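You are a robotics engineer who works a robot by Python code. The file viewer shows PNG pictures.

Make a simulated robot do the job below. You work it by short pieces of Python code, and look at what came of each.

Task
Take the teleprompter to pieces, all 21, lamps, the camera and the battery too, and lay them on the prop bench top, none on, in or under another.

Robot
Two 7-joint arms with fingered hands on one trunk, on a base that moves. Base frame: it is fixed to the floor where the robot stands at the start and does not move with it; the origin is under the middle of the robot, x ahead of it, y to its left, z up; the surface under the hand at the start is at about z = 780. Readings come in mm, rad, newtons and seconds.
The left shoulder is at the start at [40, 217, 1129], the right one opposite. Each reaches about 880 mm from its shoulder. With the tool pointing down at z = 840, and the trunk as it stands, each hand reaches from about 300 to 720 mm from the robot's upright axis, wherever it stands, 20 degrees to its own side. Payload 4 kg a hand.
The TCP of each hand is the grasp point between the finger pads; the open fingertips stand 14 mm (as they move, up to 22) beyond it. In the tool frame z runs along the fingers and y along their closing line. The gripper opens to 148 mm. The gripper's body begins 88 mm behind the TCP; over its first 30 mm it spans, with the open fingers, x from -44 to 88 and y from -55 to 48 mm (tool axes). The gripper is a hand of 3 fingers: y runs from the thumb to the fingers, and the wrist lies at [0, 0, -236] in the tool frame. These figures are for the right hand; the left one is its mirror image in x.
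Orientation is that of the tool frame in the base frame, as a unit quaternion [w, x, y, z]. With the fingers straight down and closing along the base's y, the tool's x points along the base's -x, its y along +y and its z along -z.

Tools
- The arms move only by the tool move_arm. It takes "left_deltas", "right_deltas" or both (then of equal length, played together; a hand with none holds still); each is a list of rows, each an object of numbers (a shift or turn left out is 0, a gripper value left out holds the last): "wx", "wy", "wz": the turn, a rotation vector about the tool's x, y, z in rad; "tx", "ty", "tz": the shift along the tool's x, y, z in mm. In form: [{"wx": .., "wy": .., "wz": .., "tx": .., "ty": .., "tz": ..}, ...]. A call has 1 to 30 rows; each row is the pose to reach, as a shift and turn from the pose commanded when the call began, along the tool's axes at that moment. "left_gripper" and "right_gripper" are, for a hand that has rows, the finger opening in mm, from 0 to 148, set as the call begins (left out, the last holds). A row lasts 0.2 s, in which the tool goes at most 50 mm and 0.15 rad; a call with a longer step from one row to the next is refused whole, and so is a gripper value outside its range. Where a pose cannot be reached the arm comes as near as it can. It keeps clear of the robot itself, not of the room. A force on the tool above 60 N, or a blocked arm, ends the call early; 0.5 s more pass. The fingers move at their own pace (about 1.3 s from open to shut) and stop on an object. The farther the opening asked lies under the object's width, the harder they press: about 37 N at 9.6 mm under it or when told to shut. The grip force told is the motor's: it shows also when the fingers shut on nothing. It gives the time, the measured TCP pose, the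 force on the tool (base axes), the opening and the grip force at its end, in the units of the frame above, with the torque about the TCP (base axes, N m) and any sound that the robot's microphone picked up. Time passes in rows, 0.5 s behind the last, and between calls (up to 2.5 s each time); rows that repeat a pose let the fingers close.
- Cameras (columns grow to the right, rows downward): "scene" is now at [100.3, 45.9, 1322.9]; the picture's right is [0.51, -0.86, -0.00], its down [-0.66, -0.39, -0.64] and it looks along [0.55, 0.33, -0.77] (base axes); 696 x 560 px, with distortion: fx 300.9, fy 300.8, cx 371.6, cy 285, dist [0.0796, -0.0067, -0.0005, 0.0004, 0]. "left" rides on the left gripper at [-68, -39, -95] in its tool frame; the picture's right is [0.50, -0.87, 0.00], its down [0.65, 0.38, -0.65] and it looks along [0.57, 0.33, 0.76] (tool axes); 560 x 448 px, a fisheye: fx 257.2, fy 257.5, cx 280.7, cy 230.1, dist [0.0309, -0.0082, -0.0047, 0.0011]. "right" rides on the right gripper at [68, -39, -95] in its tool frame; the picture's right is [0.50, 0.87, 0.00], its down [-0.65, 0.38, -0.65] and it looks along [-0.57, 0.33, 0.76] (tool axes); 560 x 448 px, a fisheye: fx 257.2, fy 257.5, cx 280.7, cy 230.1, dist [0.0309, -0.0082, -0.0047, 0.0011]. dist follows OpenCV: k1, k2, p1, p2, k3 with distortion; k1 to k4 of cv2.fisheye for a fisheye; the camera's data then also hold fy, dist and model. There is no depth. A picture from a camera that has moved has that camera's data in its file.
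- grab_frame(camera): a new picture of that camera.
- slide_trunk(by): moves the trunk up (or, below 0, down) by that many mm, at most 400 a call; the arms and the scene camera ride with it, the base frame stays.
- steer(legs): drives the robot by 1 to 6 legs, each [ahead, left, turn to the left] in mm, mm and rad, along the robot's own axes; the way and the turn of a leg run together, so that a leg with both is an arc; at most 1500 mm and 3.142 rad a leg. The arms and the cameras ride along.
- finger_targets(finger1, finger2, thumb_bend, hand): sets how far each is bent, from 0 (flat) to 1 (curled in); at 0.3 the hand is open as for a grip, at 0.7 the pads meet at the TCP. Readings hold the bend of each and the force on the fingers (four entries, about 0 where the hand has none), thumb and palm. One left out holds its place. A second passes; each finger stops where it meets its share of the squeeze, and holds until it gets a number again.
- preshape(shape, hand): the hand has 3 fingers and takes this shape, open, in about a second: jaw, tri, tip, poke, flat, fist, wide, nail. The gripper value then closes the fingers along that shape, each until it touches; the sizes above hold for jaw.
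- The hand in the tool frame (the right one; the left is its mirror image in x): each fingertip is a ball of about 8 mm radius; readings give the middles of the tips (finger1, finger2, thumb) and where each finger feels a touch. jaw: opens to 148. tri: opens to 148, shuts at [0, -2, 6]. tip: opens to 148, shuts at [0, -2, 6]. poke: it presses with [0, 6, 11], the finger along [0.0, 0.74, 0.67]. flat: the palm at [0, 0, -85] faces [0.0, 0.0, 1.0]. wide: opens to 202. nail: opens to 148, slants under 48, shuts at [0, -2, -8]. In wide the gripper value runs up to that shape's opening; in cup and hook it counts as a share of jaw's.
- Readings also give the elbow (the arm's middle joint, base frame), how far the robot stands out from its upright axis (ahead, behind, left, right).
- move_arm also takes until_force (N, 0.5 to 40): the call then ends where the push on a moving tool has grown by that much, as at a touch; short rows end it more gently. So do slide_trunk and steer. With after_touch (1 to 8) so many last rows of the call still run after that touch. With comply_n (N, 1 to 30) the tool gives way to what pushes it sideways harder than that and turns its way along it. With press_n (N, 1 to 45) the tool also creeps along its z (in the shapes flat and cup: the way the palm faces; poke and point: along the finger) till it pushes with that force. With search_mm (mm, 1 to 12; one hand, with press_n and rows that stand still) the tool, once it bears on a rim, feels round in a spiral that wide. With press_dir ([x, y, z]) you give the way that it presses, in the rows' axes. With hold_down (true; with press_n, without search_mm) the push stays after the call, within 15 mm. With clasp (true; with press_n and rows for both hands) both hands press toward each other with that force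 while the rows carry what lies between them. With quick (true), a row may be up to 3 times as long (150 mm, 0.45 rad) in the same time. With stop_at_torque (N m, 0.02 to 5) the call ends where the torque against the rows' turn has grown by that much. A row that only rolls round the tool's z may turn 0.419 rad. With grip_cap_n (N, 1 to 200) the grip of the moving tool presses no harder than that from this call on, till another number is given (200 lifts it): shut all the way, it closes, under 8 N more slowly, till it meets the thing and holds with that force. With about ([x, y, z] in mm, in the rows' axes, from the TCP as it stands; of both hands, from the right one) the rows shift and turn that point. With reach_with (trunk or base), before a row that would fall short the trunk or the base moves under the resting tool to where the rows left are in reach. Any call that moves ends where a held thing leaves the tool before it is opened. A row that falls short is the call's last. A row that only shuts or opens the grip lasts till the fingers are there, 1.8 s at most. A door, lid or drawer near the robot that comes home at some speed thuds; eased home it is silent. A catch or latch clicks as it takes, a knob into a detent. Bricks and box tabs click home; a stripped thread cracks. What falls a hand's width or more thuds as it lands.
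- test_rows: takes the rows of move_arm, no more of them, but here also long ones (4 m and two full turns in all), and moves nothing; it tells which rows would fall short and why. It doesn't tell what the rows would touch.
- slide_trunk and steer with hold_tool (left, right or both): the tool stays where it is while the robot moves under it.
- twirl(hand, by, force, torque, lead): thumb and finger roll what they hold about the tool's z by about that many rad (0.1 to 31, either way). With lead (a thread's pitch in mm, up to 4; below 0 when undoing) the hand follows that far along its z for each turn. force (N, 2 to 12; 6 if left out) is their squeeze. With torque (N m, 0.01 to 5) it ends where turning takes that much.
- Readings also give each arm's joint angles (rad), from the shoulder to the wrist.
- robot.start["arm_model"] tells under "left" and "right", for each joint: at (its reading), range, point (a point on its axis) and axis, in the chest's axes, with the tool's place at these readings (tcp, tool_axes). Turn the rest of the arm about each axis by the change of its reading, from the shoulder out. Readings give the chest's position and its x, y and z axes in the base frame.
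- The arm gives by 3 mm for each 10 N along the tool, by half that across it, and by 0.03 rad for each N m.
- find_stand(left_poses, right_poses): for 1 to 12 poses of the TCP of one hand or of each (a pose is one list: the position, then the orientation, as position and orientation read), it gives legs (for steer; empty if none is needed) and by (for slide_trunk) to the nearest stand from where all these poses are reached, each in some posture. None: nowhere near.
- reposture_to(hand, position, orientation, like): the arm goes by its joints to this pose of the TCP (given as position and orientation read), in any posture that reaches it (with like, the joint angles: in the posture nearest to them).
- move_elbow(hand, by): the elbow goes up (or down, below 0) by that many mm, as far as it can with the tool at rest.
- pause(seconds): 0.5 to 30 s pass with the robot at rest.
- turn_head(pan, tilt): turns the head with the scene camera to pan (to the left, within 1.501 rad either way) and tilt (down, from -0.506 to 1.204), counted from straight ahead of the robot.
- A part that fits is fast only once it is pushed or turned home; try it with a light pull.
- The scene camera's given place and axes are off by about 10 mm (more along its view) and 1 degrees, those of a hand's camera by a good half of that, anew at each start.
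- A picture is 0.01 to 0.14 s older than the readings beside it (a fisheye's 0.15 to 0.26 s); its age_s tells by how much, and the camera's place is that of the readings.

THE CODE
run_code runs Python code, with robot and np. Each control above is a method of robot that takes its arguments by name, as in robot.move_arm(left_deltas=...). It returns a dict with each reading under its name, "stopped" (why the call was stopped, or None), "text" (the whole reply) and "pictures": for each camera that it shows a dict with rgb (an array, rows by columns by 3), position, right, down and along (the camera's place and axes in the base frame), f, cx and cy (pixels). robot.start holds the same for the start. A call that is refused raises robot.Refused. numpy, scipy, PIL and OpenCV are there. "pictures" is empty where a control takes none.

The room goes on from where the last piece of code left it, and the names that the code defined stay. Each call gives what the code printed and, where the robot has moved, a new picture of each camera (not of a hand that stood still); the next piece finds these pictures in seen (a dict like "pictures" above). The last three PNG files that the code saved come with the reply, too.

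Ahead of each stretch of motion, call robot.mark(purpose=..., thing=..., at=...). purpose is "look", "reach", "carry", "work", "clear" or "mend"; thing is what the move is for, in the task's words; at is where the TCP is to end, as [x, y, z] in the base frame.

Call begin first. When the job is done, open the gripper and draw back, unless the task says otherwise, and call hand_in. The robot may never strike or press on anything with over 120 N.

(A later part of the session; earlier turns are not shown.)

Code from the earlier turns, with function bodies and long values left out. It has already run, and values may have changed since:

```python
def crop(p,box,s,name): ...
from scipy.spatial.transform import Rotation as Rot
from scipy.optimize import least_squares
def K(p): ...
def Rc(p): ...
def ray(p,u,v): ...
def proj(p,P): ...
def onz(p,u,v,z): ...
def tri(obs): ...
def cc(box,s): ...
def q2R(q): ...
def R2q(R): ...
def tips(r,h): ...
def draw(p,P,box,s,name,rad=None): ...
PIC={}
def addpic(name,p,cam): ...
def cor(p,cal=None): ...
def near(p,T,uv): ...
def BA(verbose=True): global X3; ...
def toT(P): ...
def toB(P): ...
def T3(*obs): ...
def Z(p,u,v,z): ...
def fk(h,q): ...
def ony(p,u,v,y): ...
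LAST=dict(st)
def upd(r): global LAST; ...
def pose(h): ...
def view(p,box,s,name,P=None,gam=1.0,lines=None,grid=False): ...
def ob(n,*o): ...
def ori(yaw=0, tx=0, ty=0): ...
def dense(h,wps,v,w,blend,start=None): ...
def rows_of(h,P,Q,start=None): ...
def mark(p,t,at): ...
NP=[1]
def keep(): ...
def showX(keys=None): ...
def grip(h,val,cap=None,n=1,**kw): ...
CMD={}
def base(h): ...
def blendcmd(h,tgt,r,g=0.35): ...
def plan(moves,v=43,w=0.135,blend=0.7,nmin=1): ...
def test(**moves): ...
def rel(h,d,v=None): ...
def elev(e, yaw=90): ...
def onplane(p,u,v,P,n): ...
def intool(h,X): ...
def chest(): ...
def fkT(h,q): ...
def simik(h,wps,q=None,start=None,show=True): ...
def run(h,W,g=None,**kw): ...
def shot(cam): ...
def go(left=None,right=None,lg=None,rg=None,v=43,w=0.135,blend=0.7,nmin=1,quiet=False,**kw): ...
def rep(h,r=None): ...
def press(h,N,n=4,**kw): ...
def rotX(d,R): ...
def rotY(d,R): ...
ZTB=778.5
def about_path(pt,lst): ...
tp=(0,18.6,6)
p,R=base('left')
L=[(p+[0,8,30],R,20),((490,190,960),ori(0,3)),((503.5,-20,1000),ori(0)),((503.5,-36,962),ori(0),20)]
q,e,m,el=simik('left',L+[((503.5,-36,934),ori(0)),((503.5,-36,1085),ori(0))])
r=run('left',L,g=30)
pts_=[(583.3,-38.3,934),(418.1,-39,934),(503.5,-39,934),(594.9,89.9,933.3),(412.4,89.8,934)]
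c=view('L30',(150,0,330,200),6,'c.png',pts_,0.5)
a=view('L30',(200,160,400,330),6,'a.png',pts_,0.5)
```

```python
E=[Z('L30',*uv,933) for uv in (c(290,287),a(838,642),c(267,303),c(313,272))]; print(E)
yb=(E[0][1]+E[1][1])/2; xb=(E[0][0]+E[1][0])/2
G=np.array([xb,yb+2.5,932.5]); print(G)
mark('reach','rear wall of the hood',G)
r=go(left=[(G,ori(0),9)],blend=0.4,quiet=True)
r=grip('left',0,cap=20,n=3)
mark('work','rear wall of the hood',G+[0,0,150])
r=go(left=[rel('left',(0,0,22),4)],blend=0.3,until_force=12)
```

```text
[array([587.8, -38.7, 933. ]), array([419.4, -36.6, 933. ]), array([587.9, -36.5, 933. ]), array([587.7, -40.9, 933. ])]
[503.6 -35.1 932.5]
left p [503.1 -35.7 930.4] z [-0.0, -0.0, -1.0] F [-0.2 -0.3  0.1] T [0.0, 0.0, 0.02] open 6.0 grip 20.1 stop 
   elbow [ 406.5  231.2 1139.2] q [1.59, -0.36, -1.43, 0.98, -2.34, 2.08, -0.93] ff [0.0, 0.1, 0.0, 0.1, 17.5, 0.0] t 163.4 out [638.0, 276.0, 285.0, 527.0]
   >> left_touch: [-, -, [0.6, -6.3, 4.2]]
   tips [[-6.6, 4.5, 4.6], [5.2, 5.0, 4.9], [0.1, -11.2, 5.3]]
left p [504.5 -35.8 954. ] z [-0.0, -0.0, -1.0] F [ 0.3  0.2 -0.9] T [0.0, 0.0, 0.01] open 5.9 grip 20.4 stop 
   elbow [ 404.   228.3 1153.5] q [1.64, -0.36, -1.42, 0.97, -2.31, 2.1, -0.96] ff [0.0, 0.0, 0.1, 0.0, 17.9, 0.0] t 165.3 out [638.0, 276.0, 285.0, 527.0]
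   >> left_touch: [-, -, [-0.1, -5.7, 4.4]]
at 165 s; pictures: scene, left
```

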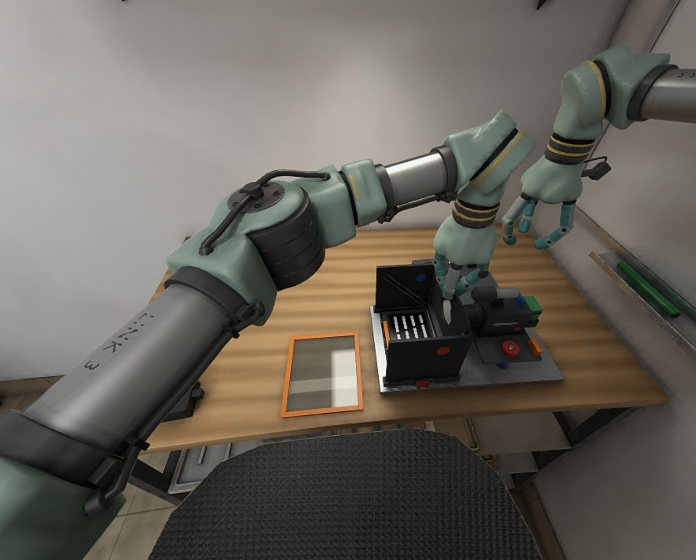

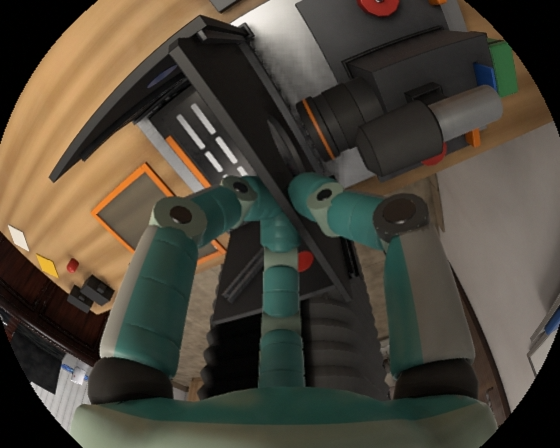

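```python
keep()
def trunk(by,**kw):
    b={h:(base(h),pose(h)) for h in ('left','right')}
    r=upd(robot.slide_trunk(by=by,**kw))
    for h in b:
        if kw.get('hold_tool') in (h,'both'): continue
        CMD[h]=(b[h][0][0]+[0,0,by],b[h][0][1])
    rep('left');rep('right'); print(r['chest position'],r['trunk travel left (down, up)']); return r
r=trunk(128)
```

```text
pics 31 ['scene', 'right', 'left']
left p [ 503.4  -34.4 1080.9] z [-0.0, -0.0, -1.0] F [ 0.4 -0.6 -1.9] T [0.03, 0.0, -0.01] open 5.9 grip 20.2 stop 
   elbow [ 407.4  231.1 1282.3] q [1.63, -0.36, -1.42, 0.98, -2.32, 2.11, -0.96] ff [0.0, 0.1, 0.0, 0.0, 17.6, 0.0] t 167.6 out [638.0, 276.0, 284.0, 528.0]
   >> left_touch: [-, -, [0.1, -6.1, 4.8]]
right p [ 601.5 -205.6 1116.8] z [-0.0, 0.0, -1.0] F [ 0.2 -0.7 -0.1] T [-0.01, 0.0, 0.01] open 38.5 grip 0.0 stop 
   elbow [ 331.7 -279.  1383.5] q [2.08, 0.75, -2.2, 1.28, -1.68, 1.73, 0.2] ff [0.0, 0.0, 0.1, 0.0, 0.0, 0.1] t 167.6 out [638.0, 276.0, 284.0, 528.0]
[-14.7, 171.4, 1258.0] [-429.0, 77.0]
at 168 s; pictures: scene, right, left
```

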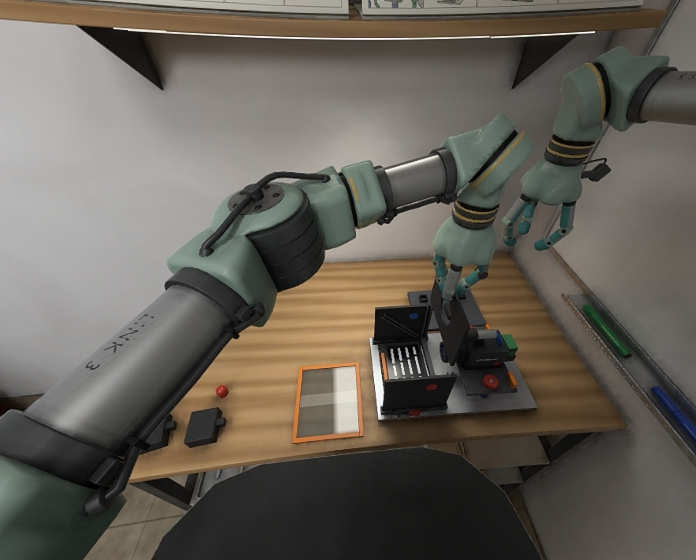

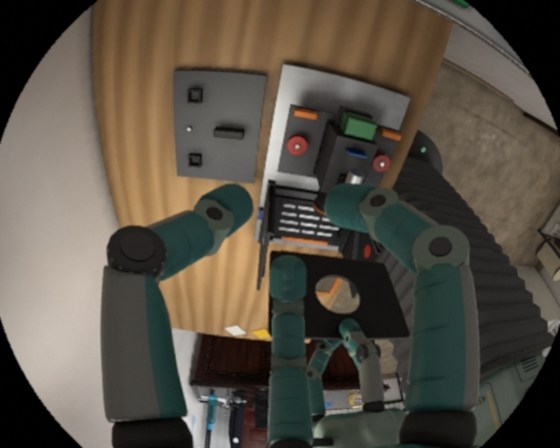

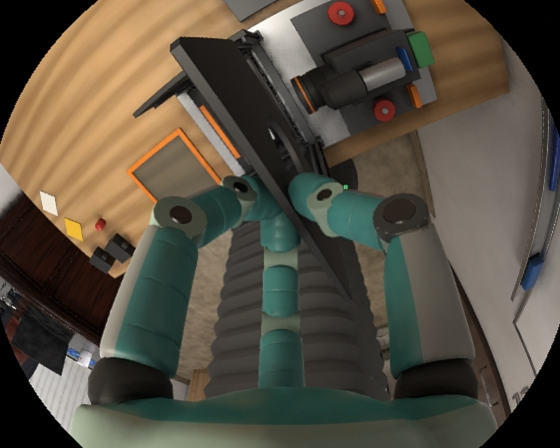

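```python
keep()
for uv in [(384,262),(270,252),(409,338)]: 
    X=onplane('R32',*uv,(0,-40,0),(0,1,0)); print(X,intool('left',X))
for uv in [(163,88),(514,88),(160,38),(520,38)]: print('shelf',onplane('S32',*uv,(950,0,0),(1,0,0)))
zs=onplane('S32',160,38,(950,0,0),(1,0,0))[2]
print('shelf front',Z('S32',340,24,zs+0))
print('lid',[Z('R32',*uv,789) for uv in [(174,70),(265,73),(254,181),(178,176)]])
a=view('S32',(0,0,696,120),2,'a.png',None,0.7)
b=view('R32',(240,170,420,350),6,'b.png',None,0.5)
```

```text
pics 32 ['scene', 'right', 'left']
[419.1 -40.  957.7] [ 84.   -5.6 123.4]
[592.1 -40.  962. ] [-89.   -5.3 118.8]
[ 420.6  -40.  1085.4] [82.8 -5.8 -4.3]
shelf [ 950.   510.4 1280.3]
shelf [ 950.  -269.1 1279.1]
shelf [ 950.   476.9 1359.7]
shelf [ 950.  -246.8 1366.1]
shelf front [1244.2  124.2 1359.7]
lid [array([ 779.4, -233.4,  789. ]), array([ 634.6, -240. ,  789. ]), array([627.5, -45.3, 789. ]), array([773.9, -36.9, 789. ])]
at 168 s; pictures: a.png, b.png
```

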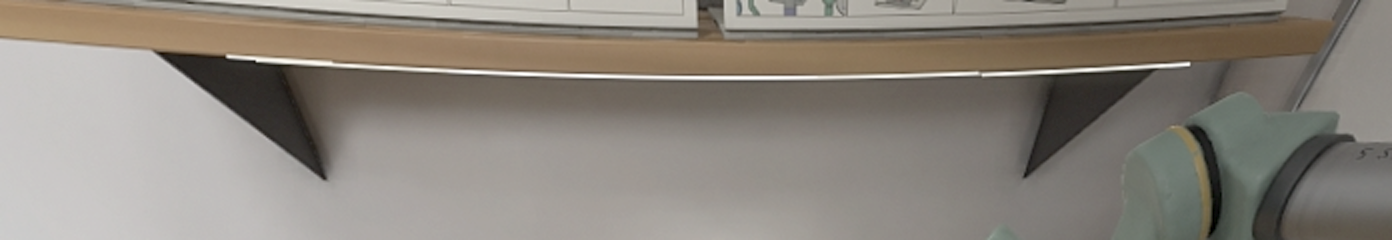

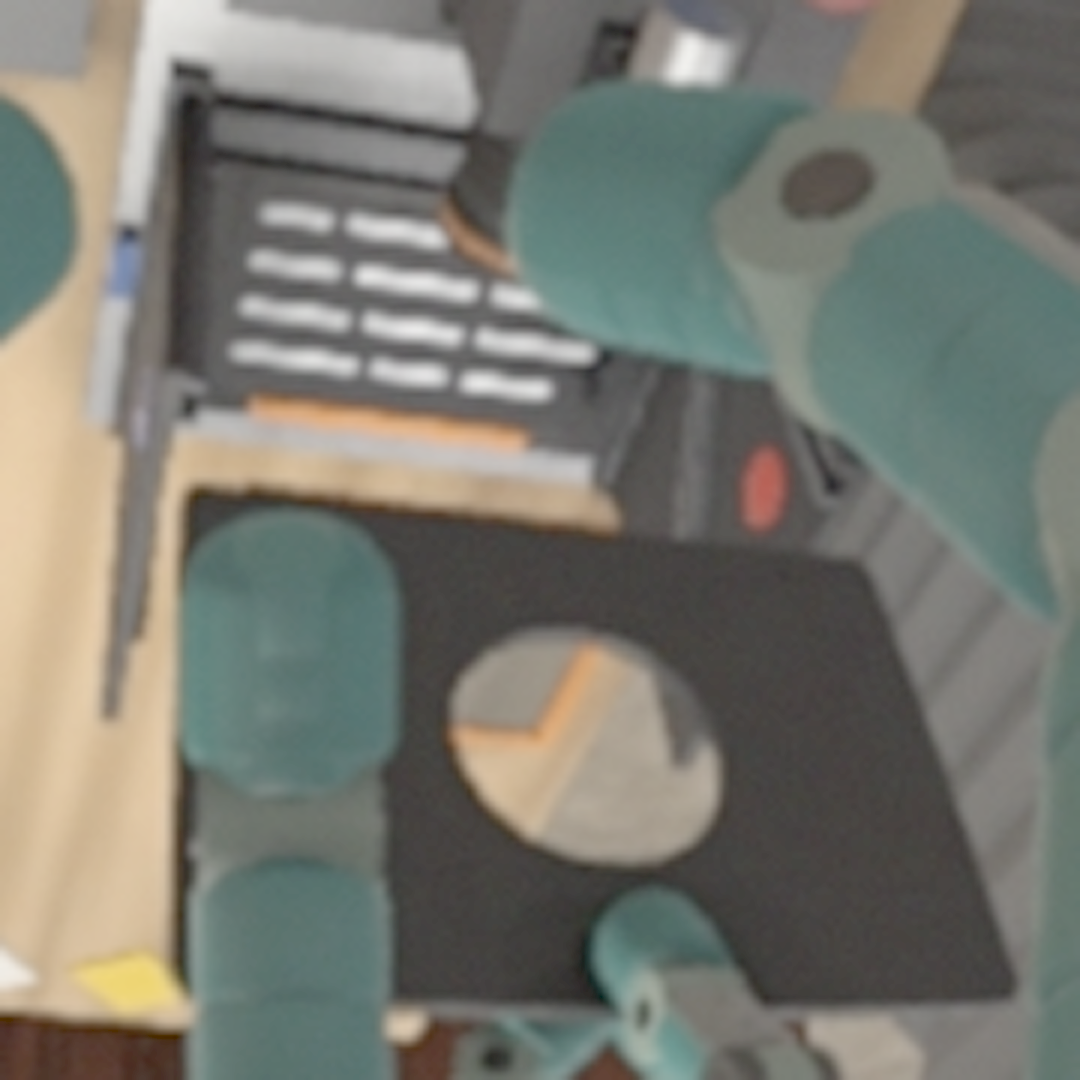

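```python
robot.mark(purpose='look',thing='instruction sheets on the shelf',at=LAST['left_position'])
r=upd(robot.turn_head(pan=-0.1,tilt=0.25))
NP[0]+=1; n=shot('scene')
a=view(n,(0,0,696,300),2,'a.png',None,1.0)
```

```text
at 169 s; pictures: scene, a.png
```

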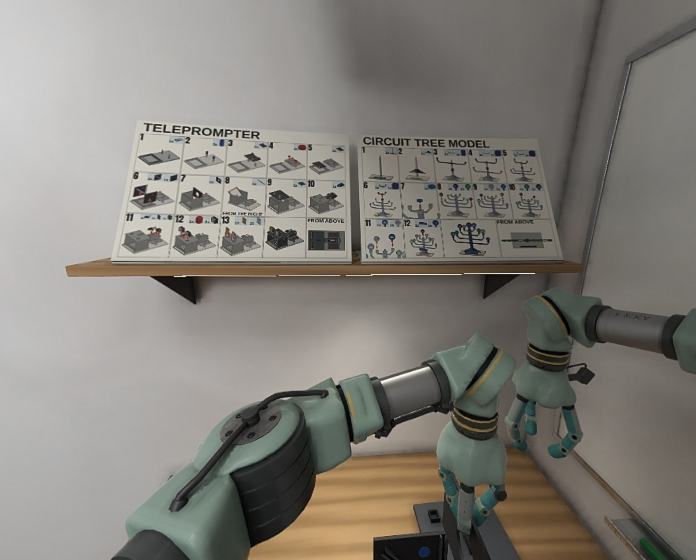

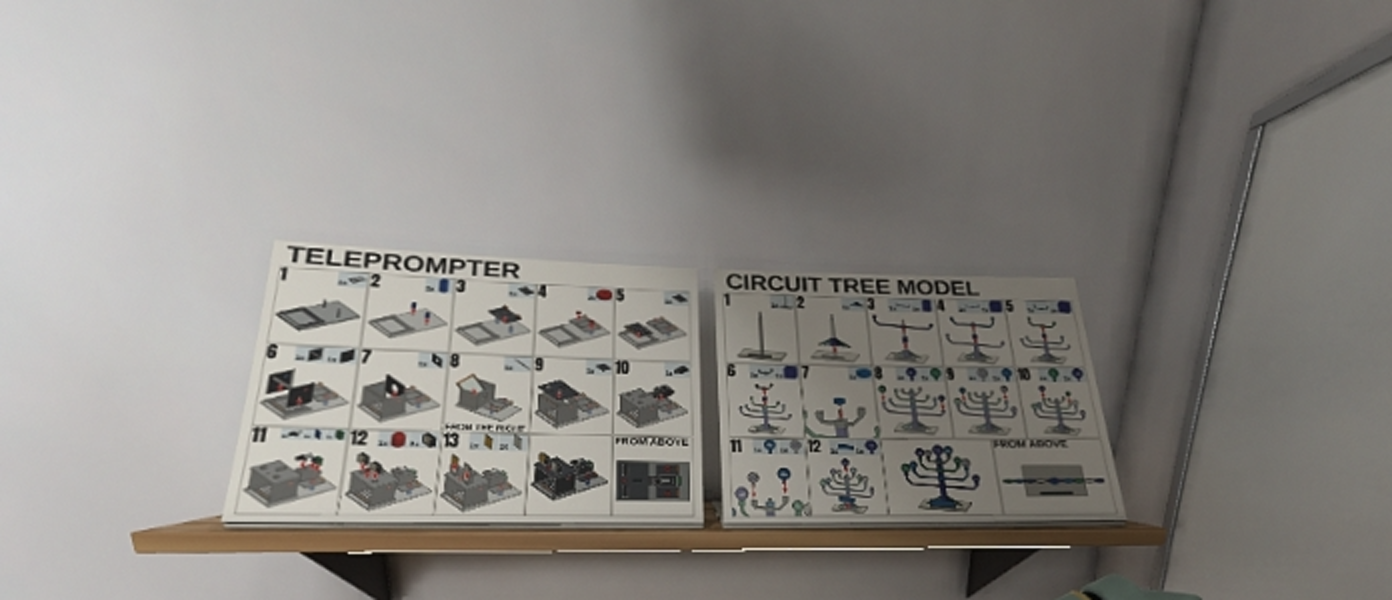

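```python
ims=[PIC[n]['rgb'].astype(float)]+[robot.grab_frame(camera='scene')['pictures']['scene']['rgb'].astype(float) for i in range(3)]
im=np.mean(ims,0).astype(np.uint8)
crop(im,(108,125,240,265),9,'a.png'); crop(im,(220,130,355,265),9,'b.png')
```

```text
at 169 s; pictures: a.png, b.png
```

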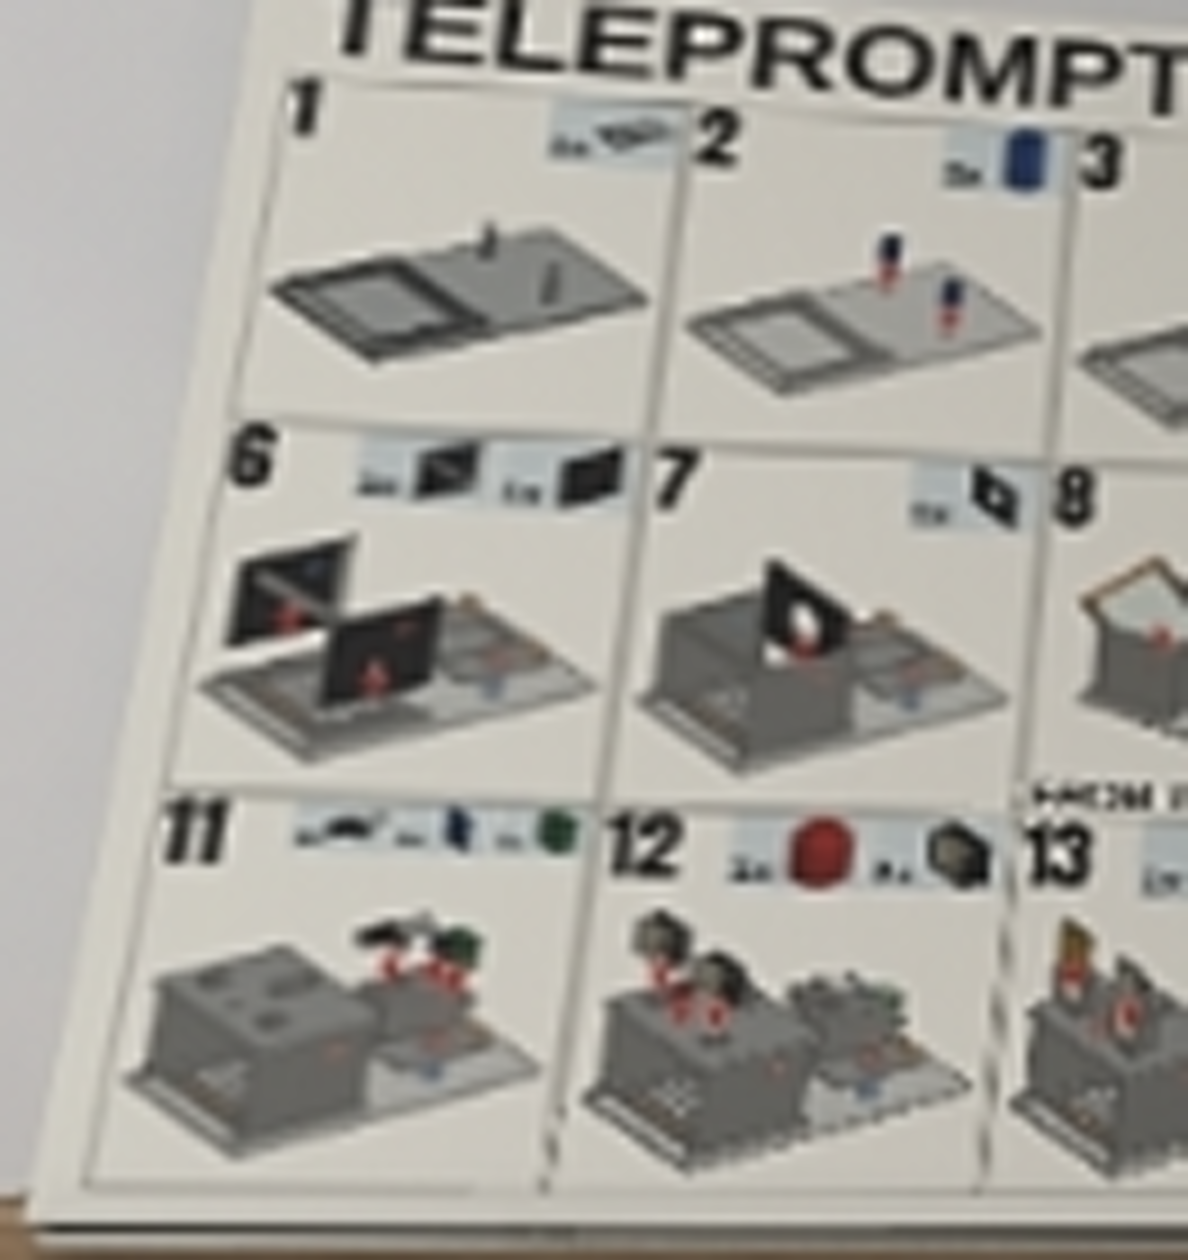

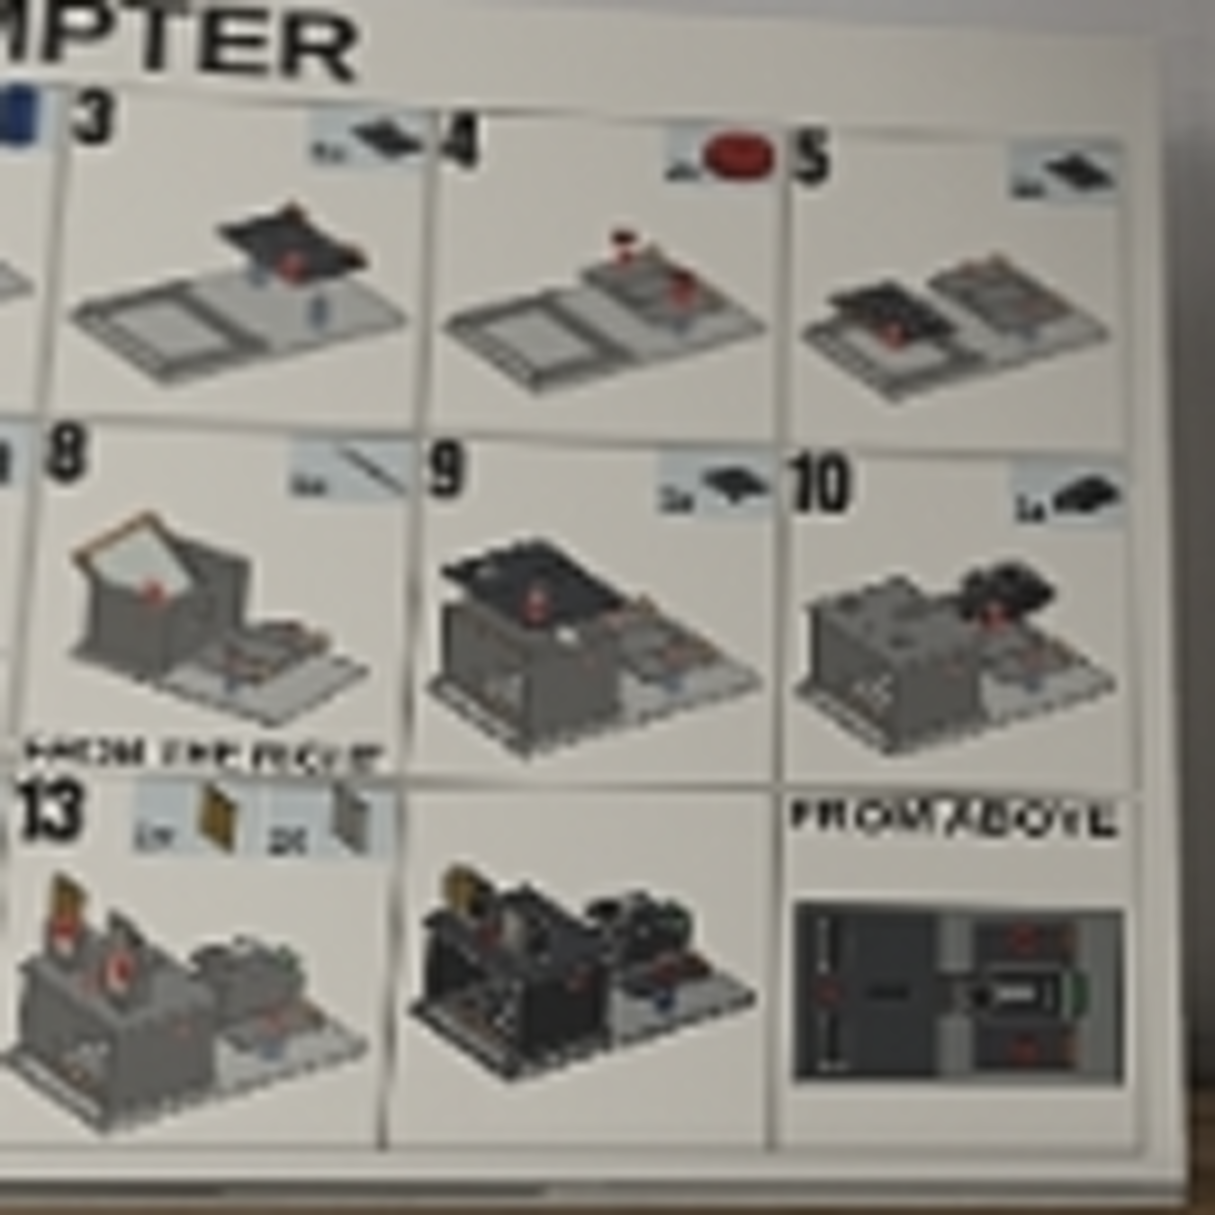

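```python
r=upd(robot.turn_head(pan=-0.1,tilt=0.80))
def dirv(yaw): return np.array([np.sin(np.radians(yaw)),-np.cos(np.radians(yaw)),0])
P3=np.array([752,113,0.]); E25=elev(25,55)
L=[((545,90,1090),ori(15,15)),((700,150,1040),elev(32,50)),(P3-dirv(55)*-4+[0,0,985],E25,30)]
simik('left',L)
mark('carry','rear wall of the hood',P3+[0,0,803])
r=run('left',L)
r=trunk(-128)
```

```text
err 4.0 q [0.95, 0.2, -1.02, 1.28, -2.83, 0.74, 0.22] margin [1.34, 0.04, 1.14, 0.85, 0.03, 0.76, 2.03] elbow [ 381.1  430.2 1061.7] minY 225 minZ 1048
16 rows: ['every row is in reach']
left p [756.6 113.1 985.6] z [0.74, -0.52, -0.42] F [-0.4  0.7 -1.6] T [0.04, 0.04, -0.01] open 5.9 grip 19.7 stop 
   elbow [ 375.5  426.4 1049.3] q [0.91, 0.18, -0.93, 1.31, -2.86, 0.79, 0.13] ff [0.0, 0.1, 0.0, 0.1, 17.2, 0.1] t 174.9 out [744.0, 276.0, 335.0, 528.0]
   >> left_touch: [-, -, [-0.1, -7.0, 5.1]]
left p [756.  111.8 858.3] z [0.74, -0.52, -0.42] F [ 0.3  0.1 -0.2] T [0.01, 0.05, -0.03] open 5.9 grip 19.9 stop 
   elbow [376.1 424.5 924.3] q [0.92, 0.18, -0.94, 1.3, -2.86, 0.79, 0.14] ff [0.0, 0.1, 0.0, 0.0, 17.1, 0.1] t 177.2 out [744.0, 276.0, 335.0, 527.0]
   >> left_touch: [-, -, [-0.2, -7.6, 4.9]]
right p [ 603.5 -205.2  990.4] z [-0.0, 0.0, -1.0] F [ 0.4 -1.3 -0.5] T [0.01, -0.03, -0.03] open 38.5 grip 0.1 stop 
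   elbow [ 327.3 -277.5 1254.4] q [2.08, 0.75, -2.19, 1.27, -1.68, 1.74, 0.19] ff [0.0, 0.0, 0.0, 0.1, 0.0, 0.1] t 177.2 out [744.0, 276.0, 335.0, 527.0]
[-16.5, 171.9, 1130.1] [-301.0, 205.0]
at 177 s; pictures: scene, right, left
```

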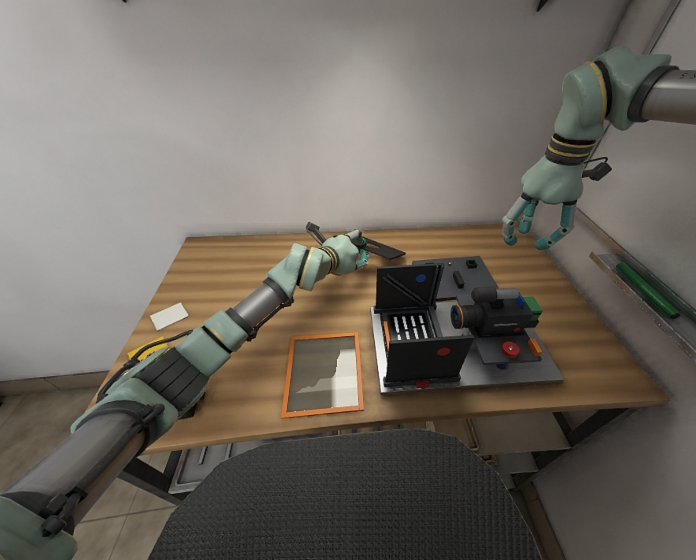

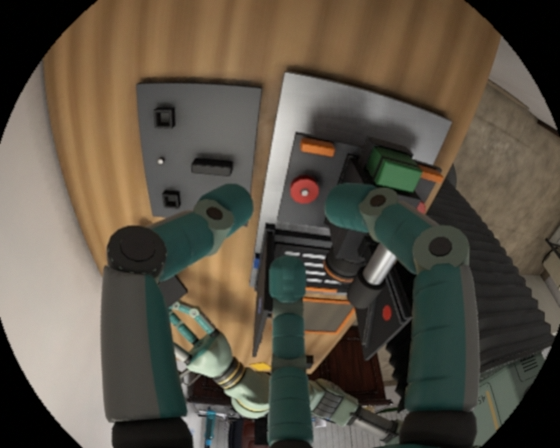

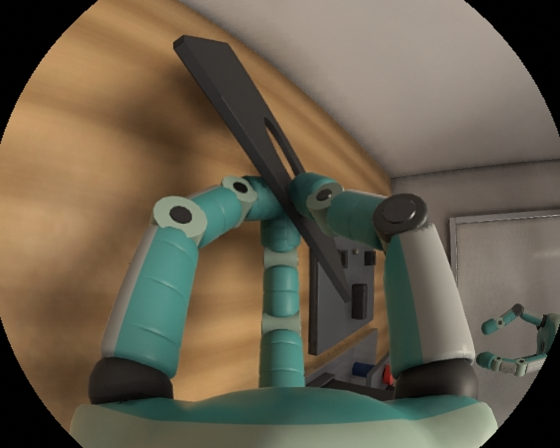

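```python
keep()
def ik_elbow(h,P,Rt,zel,q=None):
    q=np.array(LAST[h+'_joint angles'] if q is None else q,float)
    def f(x):
        p,R,Pj,A=fkT(h,x); return np.r_[p-P,300*Rot.from_matrix(Rt@R.T).as_rotvec(),0.3*(Pj[3][2]-zel)]
    s=least_squares(f,q); p,R,Pj,A=fkT(h,s.x); return s.x,Pj[3],np.abs(s.fun[:6]).max()
for yaw in (55,48,42):
    for e in (25,32):
        q=None
        for zel in (900,930,960,1000,1040):
            q,el,er=ik_elbow('left',np.array([756,111,803.]),elev(e,yaw),zel,q); print(yaw,e,zel,np.round(q,2).tolist(),el,round(er,1))
for yaw in (55,48,42):
    simik('left',[((756,111,832),elev(25,yaw)),((752,113,803),elev(25,yaw))])
```

```text
pics 34 ['scene', 'right', 'left']
55 25 900 [0.83, 0.12, -0.88, 1.14, -2.81, 0.63, 0.05] [358.4 402.3 900. ] 0.0
55 25 930 [0.95, 0.19, -1.16, 1.14, -2.85, 0.53, 0.4] [378.3 423.8 930. ] 0.0
55 25 960 [1.06, 0.22, -1.4, 1.14, -2.94, 0.47, 0.75] [394.8 433.7 960. ] 0.0
55 25 1000 [1.21, 0.22, -1.7, 1.14, -3.13, 0.42, 1.25] [ 413.1  434.4 1000. ] 0.0
55 25 1040 [1.35, 0.18, -2.0, 1.14, -3.38, 0.42, 1.78] [ 427.6  422.2 1040. ] 0.0
55 32 900 [0.83, 0.04, -0.71, 1.12, -2.86, 0.88, -0.2] [358.9 376.8 900. ] 0.0
55 32 930 [0.95, 0.14, -1.02, 1.12, -2.76, 0.75, 0.1] [380.1 407.4 930. ] 0.0
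55 32 960 [1.06, 0.19, -1.28, 1.12, -2.71, 0.65, 0.36] [396.4 422.3 960. ] 0.0
55 32 1000 [1.2, 0.21, -1.58, 1.12, -2.71, 0.53, 0.71] [ 414.   428.3 1000. ] 0.0
55 32 1040 [1.34, 0.19, -1.88, 1.12, -2.81, 0.42, 1.14] [ 427.6  421.5 1040. ] 0.0
48 25 900 [0.83, 0.1, -0.78, 1.08, -2.48, 0.64, -0.4] [358.6 399.2 900. ] 0.0
48 25 930 [0.95, 0.19, -1.09, 1.08, -2.41, 0.47, -0.08] [378.2 425.1 930. ] 0.0
48 25 960 [1.06, 0.23, -1.35, 1.07, -2.45, 0.34, 0.26] [394.3 437.1 960. ] 0.0
48 25 1000 [1.21, 0.24, -1.68, 1.07, -2.81, 0.21, 0.96] [ 412.3  439.3 1000. ] 0.0
48 25 1040 [1.35, 0.2, -2.0, 1.07, -3.6, 0.21, 2.03] [ 426.9  427.6 1040. ] 0.0
48 32 900 [0.82, 0.01, -0.58, 1.06, -2.69, 0.92, -0.56] [358.6 368.8 900. ] 0.0
48 32 930 [0.94, 0.13, -0.95, 1.06, -2.5, 0.73, -0.25] [380.1 407.1 930. ] 0.0
48 32 960 [1.05, 0.19, -1.22, 1.06, -2.39, 0.58, -0.01] [396.1 424.6 960. ] 0.0
48 32 1000 [1.2, 0.22, -1.55, 1.06, -2.32, 0.41, 0.31] [ 413.4  432.4 1000. ] 0.0
48 32 1040 [1.34, 0.2, -1.87, 1.06, -2.44, 0.25, 0.79] [ 427.1  426.3 1040. ] 0.0
42 25 900 [0.82, 0.06, -0.62, 0.99, -2.3, 0.75, -0.81] [359. 386. 900.] 0.0
42 25 930 [0.94, 0.17, -1.0, 0.99, -2.05, 0.52, -0.58] [378.9 419.6 930. ] 0.0
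42 25 960 [1.06, 0.22, -1.3, 0.99, -1.85, 0.34, -0.41] [394.7 434.3 960. ] 0.0
42 25 1000 [1.21, 0.24, -1.66, 0.99, -1.58, 0.12, -0.27] [ 412.5  438.1 1000. ] 0.0
42 25 1040 [1.35, 0.2, -2.02, 0.99, -1.59, -0.11, 0.16] [ 427.1  426.5 1040. ] 0.0
42 32 900 [0.8, -0.1, -0.27, 0.98, -2.72, 1.08, -0.98] [355.1 336.7 900. ] 0.0
42 32 930 [0.93, 0.11, -0.84, 0.98, -2.31, 0.78, -0.6] [380.6 399.7 930. ] 0.0
42 32 960 [1.05, 0.18, -1.16, 0.98, -2.09, 0.6, -0.41] [396.5 421.1 960. ] 0.0
42 32 1000 [1.2, 0.22, -1.52, 0.98, -1.84, 0.38, -0.23] [ 413.6  430.8 1000. ] 0.0
42 32 1040 [1.34, 0.2, -1.88, 0.98, -1.52, 0.17, -0.14] [ 427.2  425.2 1040. ] 0.0
err 0.0 q [0.85, 0.14, -0.93, 1.17, -2.83, 0.62, 0.12] margin [2.0, 0.55, 1.63, 1.14, 0.02, 2.1, 2.87] elbow [359.7 411.1 902.5] minY 411 minZ 903
err 0.0 q [0.92, 0.19, -1.04, 1.1, -2.44, 0.5, -0.11] margin [2.04, 0.57, 1.52, 1.07, 0.02, 2.1, 2.88] elbow [373.  426.7 922.8] minY 420 minZ 923
err 0.0 q [0.98, 0.21, -1.12, 1.02, -2.01, 0.45, -0.47] margin [1.98, 0.57, 1.45, 0.99, 0.02, 2.1, 2.53] elbow [383.1 431.9 939.2] minY 420 minZ 924
at 177 s; pictures: none, as the robot has not moved
```

```python
def lay_plate(P,yaw,Lp,thing,e=25,hlow=24.5,yoff=0):
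    P=np.array([P[0],P[1],0.]); E=elev(e,yaw); d=dirv(yaw)
    hc=Lp*np.sin(np.radians(e))+yoff; back=np.sqrt(Lp**2-hlow**2)-Lp*np.cos(np.radians(e))
    L=[(P+d*back+[0,0,ZTB+hc+3],E,12),(P+d*back*0.4+[0,0,ZTB+(hc+hlow)/2],E,7),(P+[0,0,ZTB+hlow],E,7)]
    mark('carry',thing,L[-1][0]); simik('left',L)
    return run('left',L,blend=0.4,grip_cap_n=10)
def shed(yaw,thing,e1=62,pull=22,thumb=0.33):
    d=dirv(yaw); p,R=base('left'); T=np.array(LAST['left_fingertips']); tp=T[:2].mean(0); m=p+R@tp
    e0=np.degrees(np.arcsin(-R[2,2])); m1=np.array([m[0],m[1],ZTB+13])
    L=about_path(tp,[(0.5*(m+m1),elev((e0+e1)/2-3,yaw)),(m1,elev(e1-6,yaw)),(m1-d*pull,elev(e1,yaw))])
    L[-1]=L[-1]+(9,)
    simik('left',L); r=test(left=L); assert 'every row' in r['text']
    mark('clear',thing,L[-1][0])
    r=upd(robot.finger_targets(thumb_bend=thumb,hand='left')); print(r['left_fingertips'])
    return go(left=L,w=0.11,blend=0.5)
r=lay_plate((752,126),48,124,'rear wall of the hood')
```

```text
err 0.0 q [0.91, 0.22, -1.04, 1.12, -2.41, 0.5, -0.14] margin [2.02, 0.57, 1.53, 1.09, 0.02, 2.1, 2.87] elbow [371.1 437.2 922.5] minY 420 minZ 923
9 rows: ['every row is in reach']
left p [751.1 128.2 803.1] z [0.68, -0.6, -0.42] F [-0.6  0.7 -1.1] T [-0.01, -0.04, -0.02] open 5.1 grip 10.1 stop 
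   elbow [367.1 443.9 919.1] q [0.9, 0.23, -1.02, 1.16, -2.48, 0.52, -0.1] ff [0.0, 0.0, 0.0, 0.0, 11.3, 0.1] t 179.1 out [739.0, 276.0, 354.0, 527.0]
   >> left_touch: [-, -, [-0.4, -5.6, 5.8]]
at 179 s; pictures: scene, left
```

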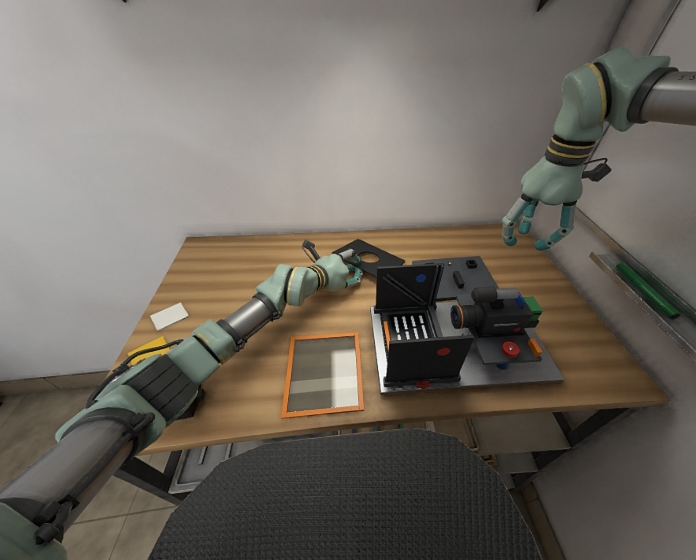

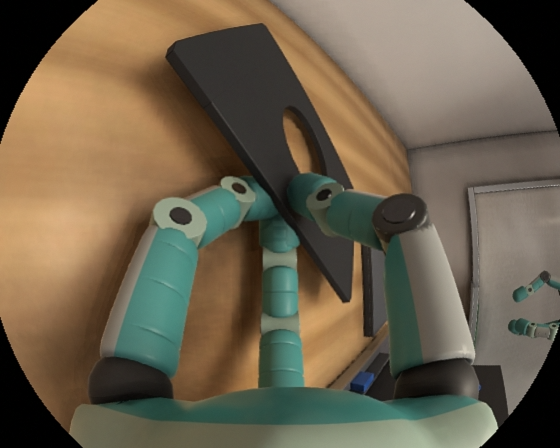

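```python
keep()
r=shed(48,'rear wall of the hood',e1=63)
```

```text
pics 35 ['scene', 'right', 'left']
err 0.0 q [1.28, 0.03, -1.31, 0.74, -2.26, 1.23, -0.39] margin [1.69, 0.43, 1.25, 0.7, 0.43, 1.63, 2.61] elbow [ 427.5  363.9 1034. ] minY 362 minZ 922
9 rows: ['every row is in reach']
[[-6.0, -1.1, 3.5], [5.5, -0.7, 4.2], [-0.4, -51.9, 10.9]]
left p [739.8 139.1 797.7] z [0.34, -0.3, -0.89] F [ 0.5 -0.2  0.5] T [-0.04, -0.08, 0.01] open 66.5 grip 0.0 stop 
   elbow [ 430.1  379.1 1033.1] q [1.28, 0.05, -1.31, 0.8, -2.29, 1.24, -0.36] ff [0.0, 0.1, 0.0, 0.1, 0.0, 0.0] t 182.8 out [776.0, 276.0, 282.0, 527.0]
at 183 s; pictures: scene, left
```

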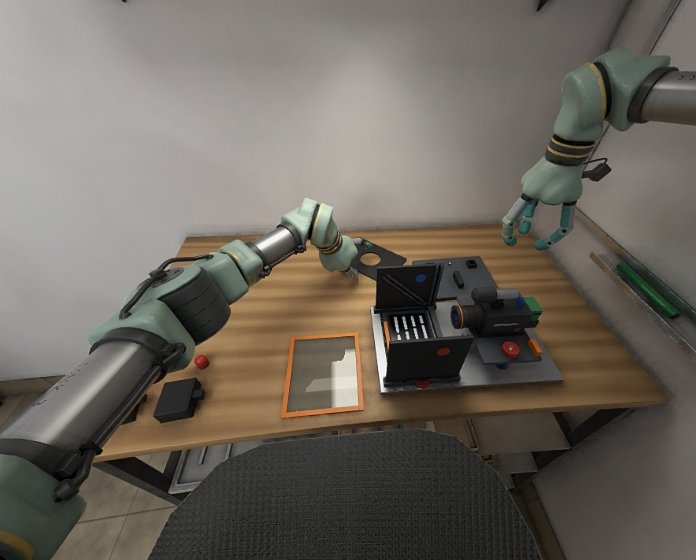

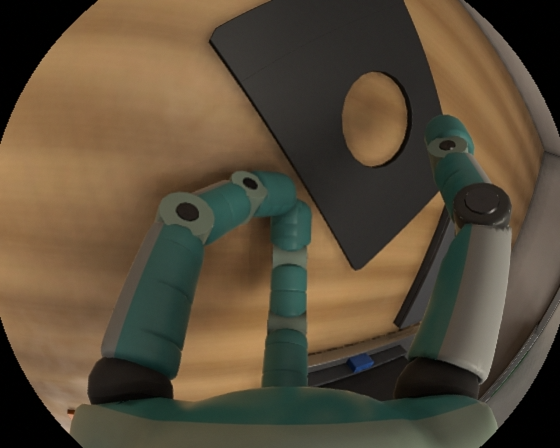

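```python
keep()
print([Z('L36',*uv,783) for uv in [(210,41),(357,268),(447,187)]],Z('S36',405,258,783),Z('S36',362,239,783))
p,R=base('left')
L=[(p+[-25,25,50],R,25),((600,190,980),ori(70,15)),((430,50,1000),ori(90)),((411.5,21,962),ori(90),20)]
simik('left',L)
mark('reach','near side wall',L[-1][0])
r=run('left',L,g=30)
```

```text
pics 36 ['scene', 'right', 'left']
[array([809.9, 187.4, 783. ]), array([700.5,  60.8, 783. ]), array([777.8, -16.7, 783. ])] [793.5 -18.9 783. ] [893.9  97.9 783. ]
err 0.0 q [1.57, -0.16, -1.35, 1.58, -2.37, 2.24, 0.95] margin [1.31, 0.24, 1.16, 0.71, 0.48, 0.6, 2.05] elbow [ 430.3  293.2 1138. ] minY 293 minZ 1033
17 rows: ['every row is in reach']
left p [413.1  18.9 961.6] z [0.0, 0.0, -1.0] F [ 0.5 -0.1  0.4] T [-0.03, 0.04, 0.02] open 30.3 grip 0.0 stop 
   elbow [ 432.5  295.3 1146.6] q [1.58, -0.17, -1.37, 1.59, -2.35, 2.22, 0.98] ff [0.0, 0.0, 0.0, 0.0, 0.0, 0.0] t 186.7 out [638.0, 276.0, 278.0, 528.0]
at 187 s; pictures: scene, left
```

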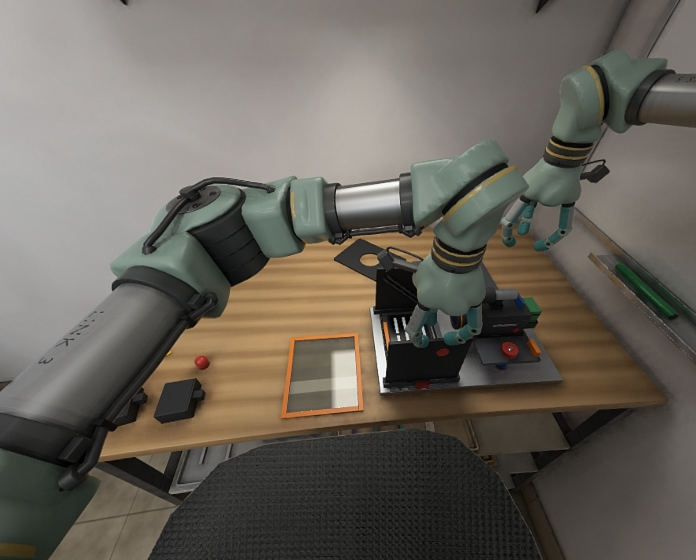

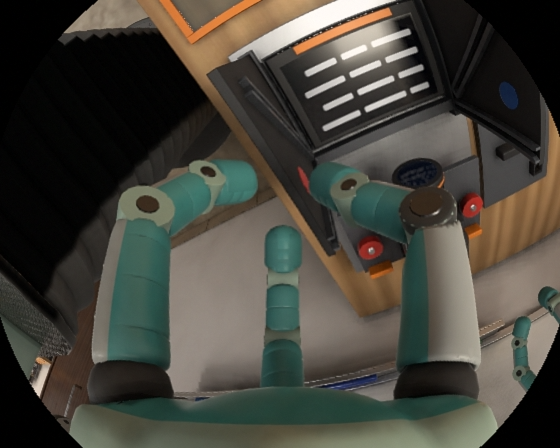

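```python
keep()
c=view('L37',(195,40,355,270),5,'c.png',[(412.4,89.8,933),(412.4,-48,933)],0.5)
a=view('L37',(225,0,475,170),5,'a.png',[(554.4,75.3,808)],0.55)
```

```text
pics 37 ['scene', 'right', 'left']
at 187 s; pictures: c.png, a.png
```

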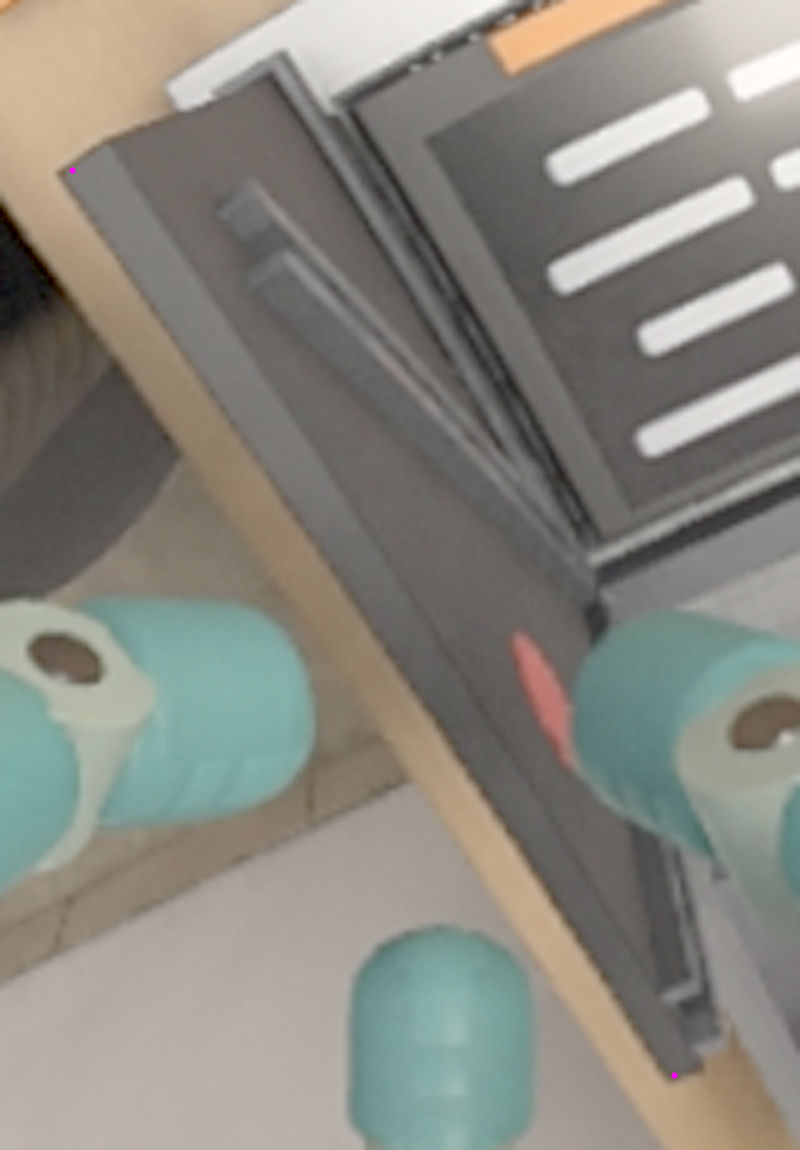

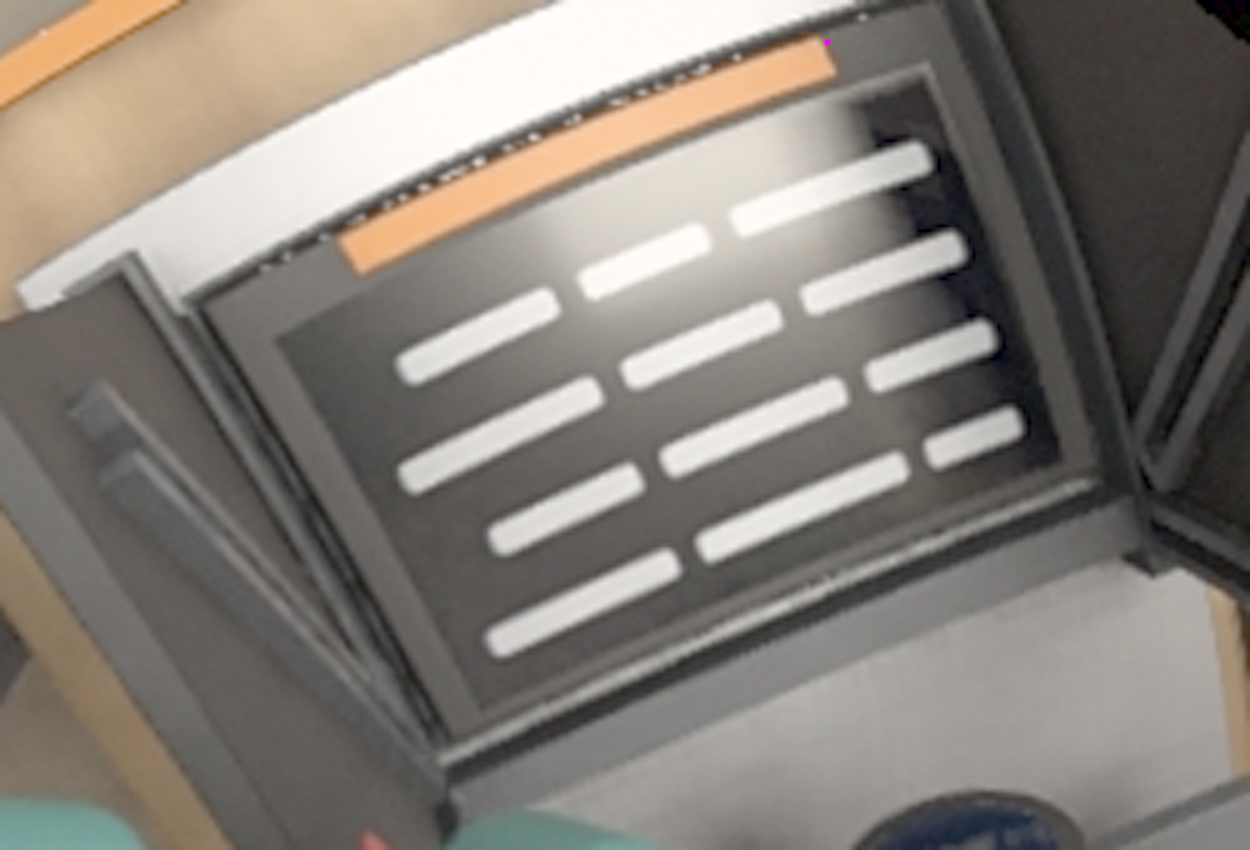

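```python
E=[Z('L37',*uv,933) for uv in (c(58,175),c(110,140),c(675,1082),c(705,1070))]; print(E)
Gc=np.mean(E,0); G=np.array([Gc[0]-2.7,Gc[1]-2,932.5]); print(G)
mark('reach','near side wall',G)
r=go(left=[(G,ori(90),9)],blend=0.4,quiet=True)
r=grip('left',0,cap=20,n=3)
mark('work','near side wall',G+[0,0,25])
r=go(left=[rel('left',(0,0,25),4)],blend=0.3,until_force=12)
```

```text
[array([411. ,  90.2, 933. ]), array([417.1,  90.1, 933. ]), array([412. , -49.3, 933. ]), array([416.7, -49.2, 933. ])]
[411.5  18.5 932.5]
left p [410.7  19.  933.8] z [0.0, 0.0, -1.0] F [0.  0.1 0.1] T [0.04, -0.03, -0.05] open 7.5 grip 20.0 stop 
   elbow [ 428.6  294.6 1124.1] q [1.53, -0.17, -1.4, 1.61, -2.38, 2.18, 1.01] ff [0.0, 18.4, 0.0, 0.0, 18.0, 0.0] t 190.2 out [638.0, 276.0, 278.0, 528.0]
   >> left_touch: [-, [1.8, 1.2, 5.2], [0.1, -6.4, 4.8]]
   tips [[-5.9, 4.6, 3.4], [5.1, 4.3, 5.3], [0.3, -11.6, 4.7]]
left p [410.5  18.4 956. ] z [0.0, 0.0, -1.0] F [-0.3  1.   0. ] T [-0.02, -0.02, -0.02] open 8.4 grip 20.2 stop 
   elbow [ 429.8  292.9 1137.1] q [1.57, -0.17, -1.36, 1.59, -2.37, 2.23, 0.97] ff [0.1, 18.8, 0.0, 0.0, 18.3, 0.0] t 192.2 out [638.0, 276.0, 278.0, 528.0]
   >> left_touch: [-, [2.6, 0.9, 5.2], [-0.7, -7.4, 5.6]]
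at 192 s; pictures: scene, left
```

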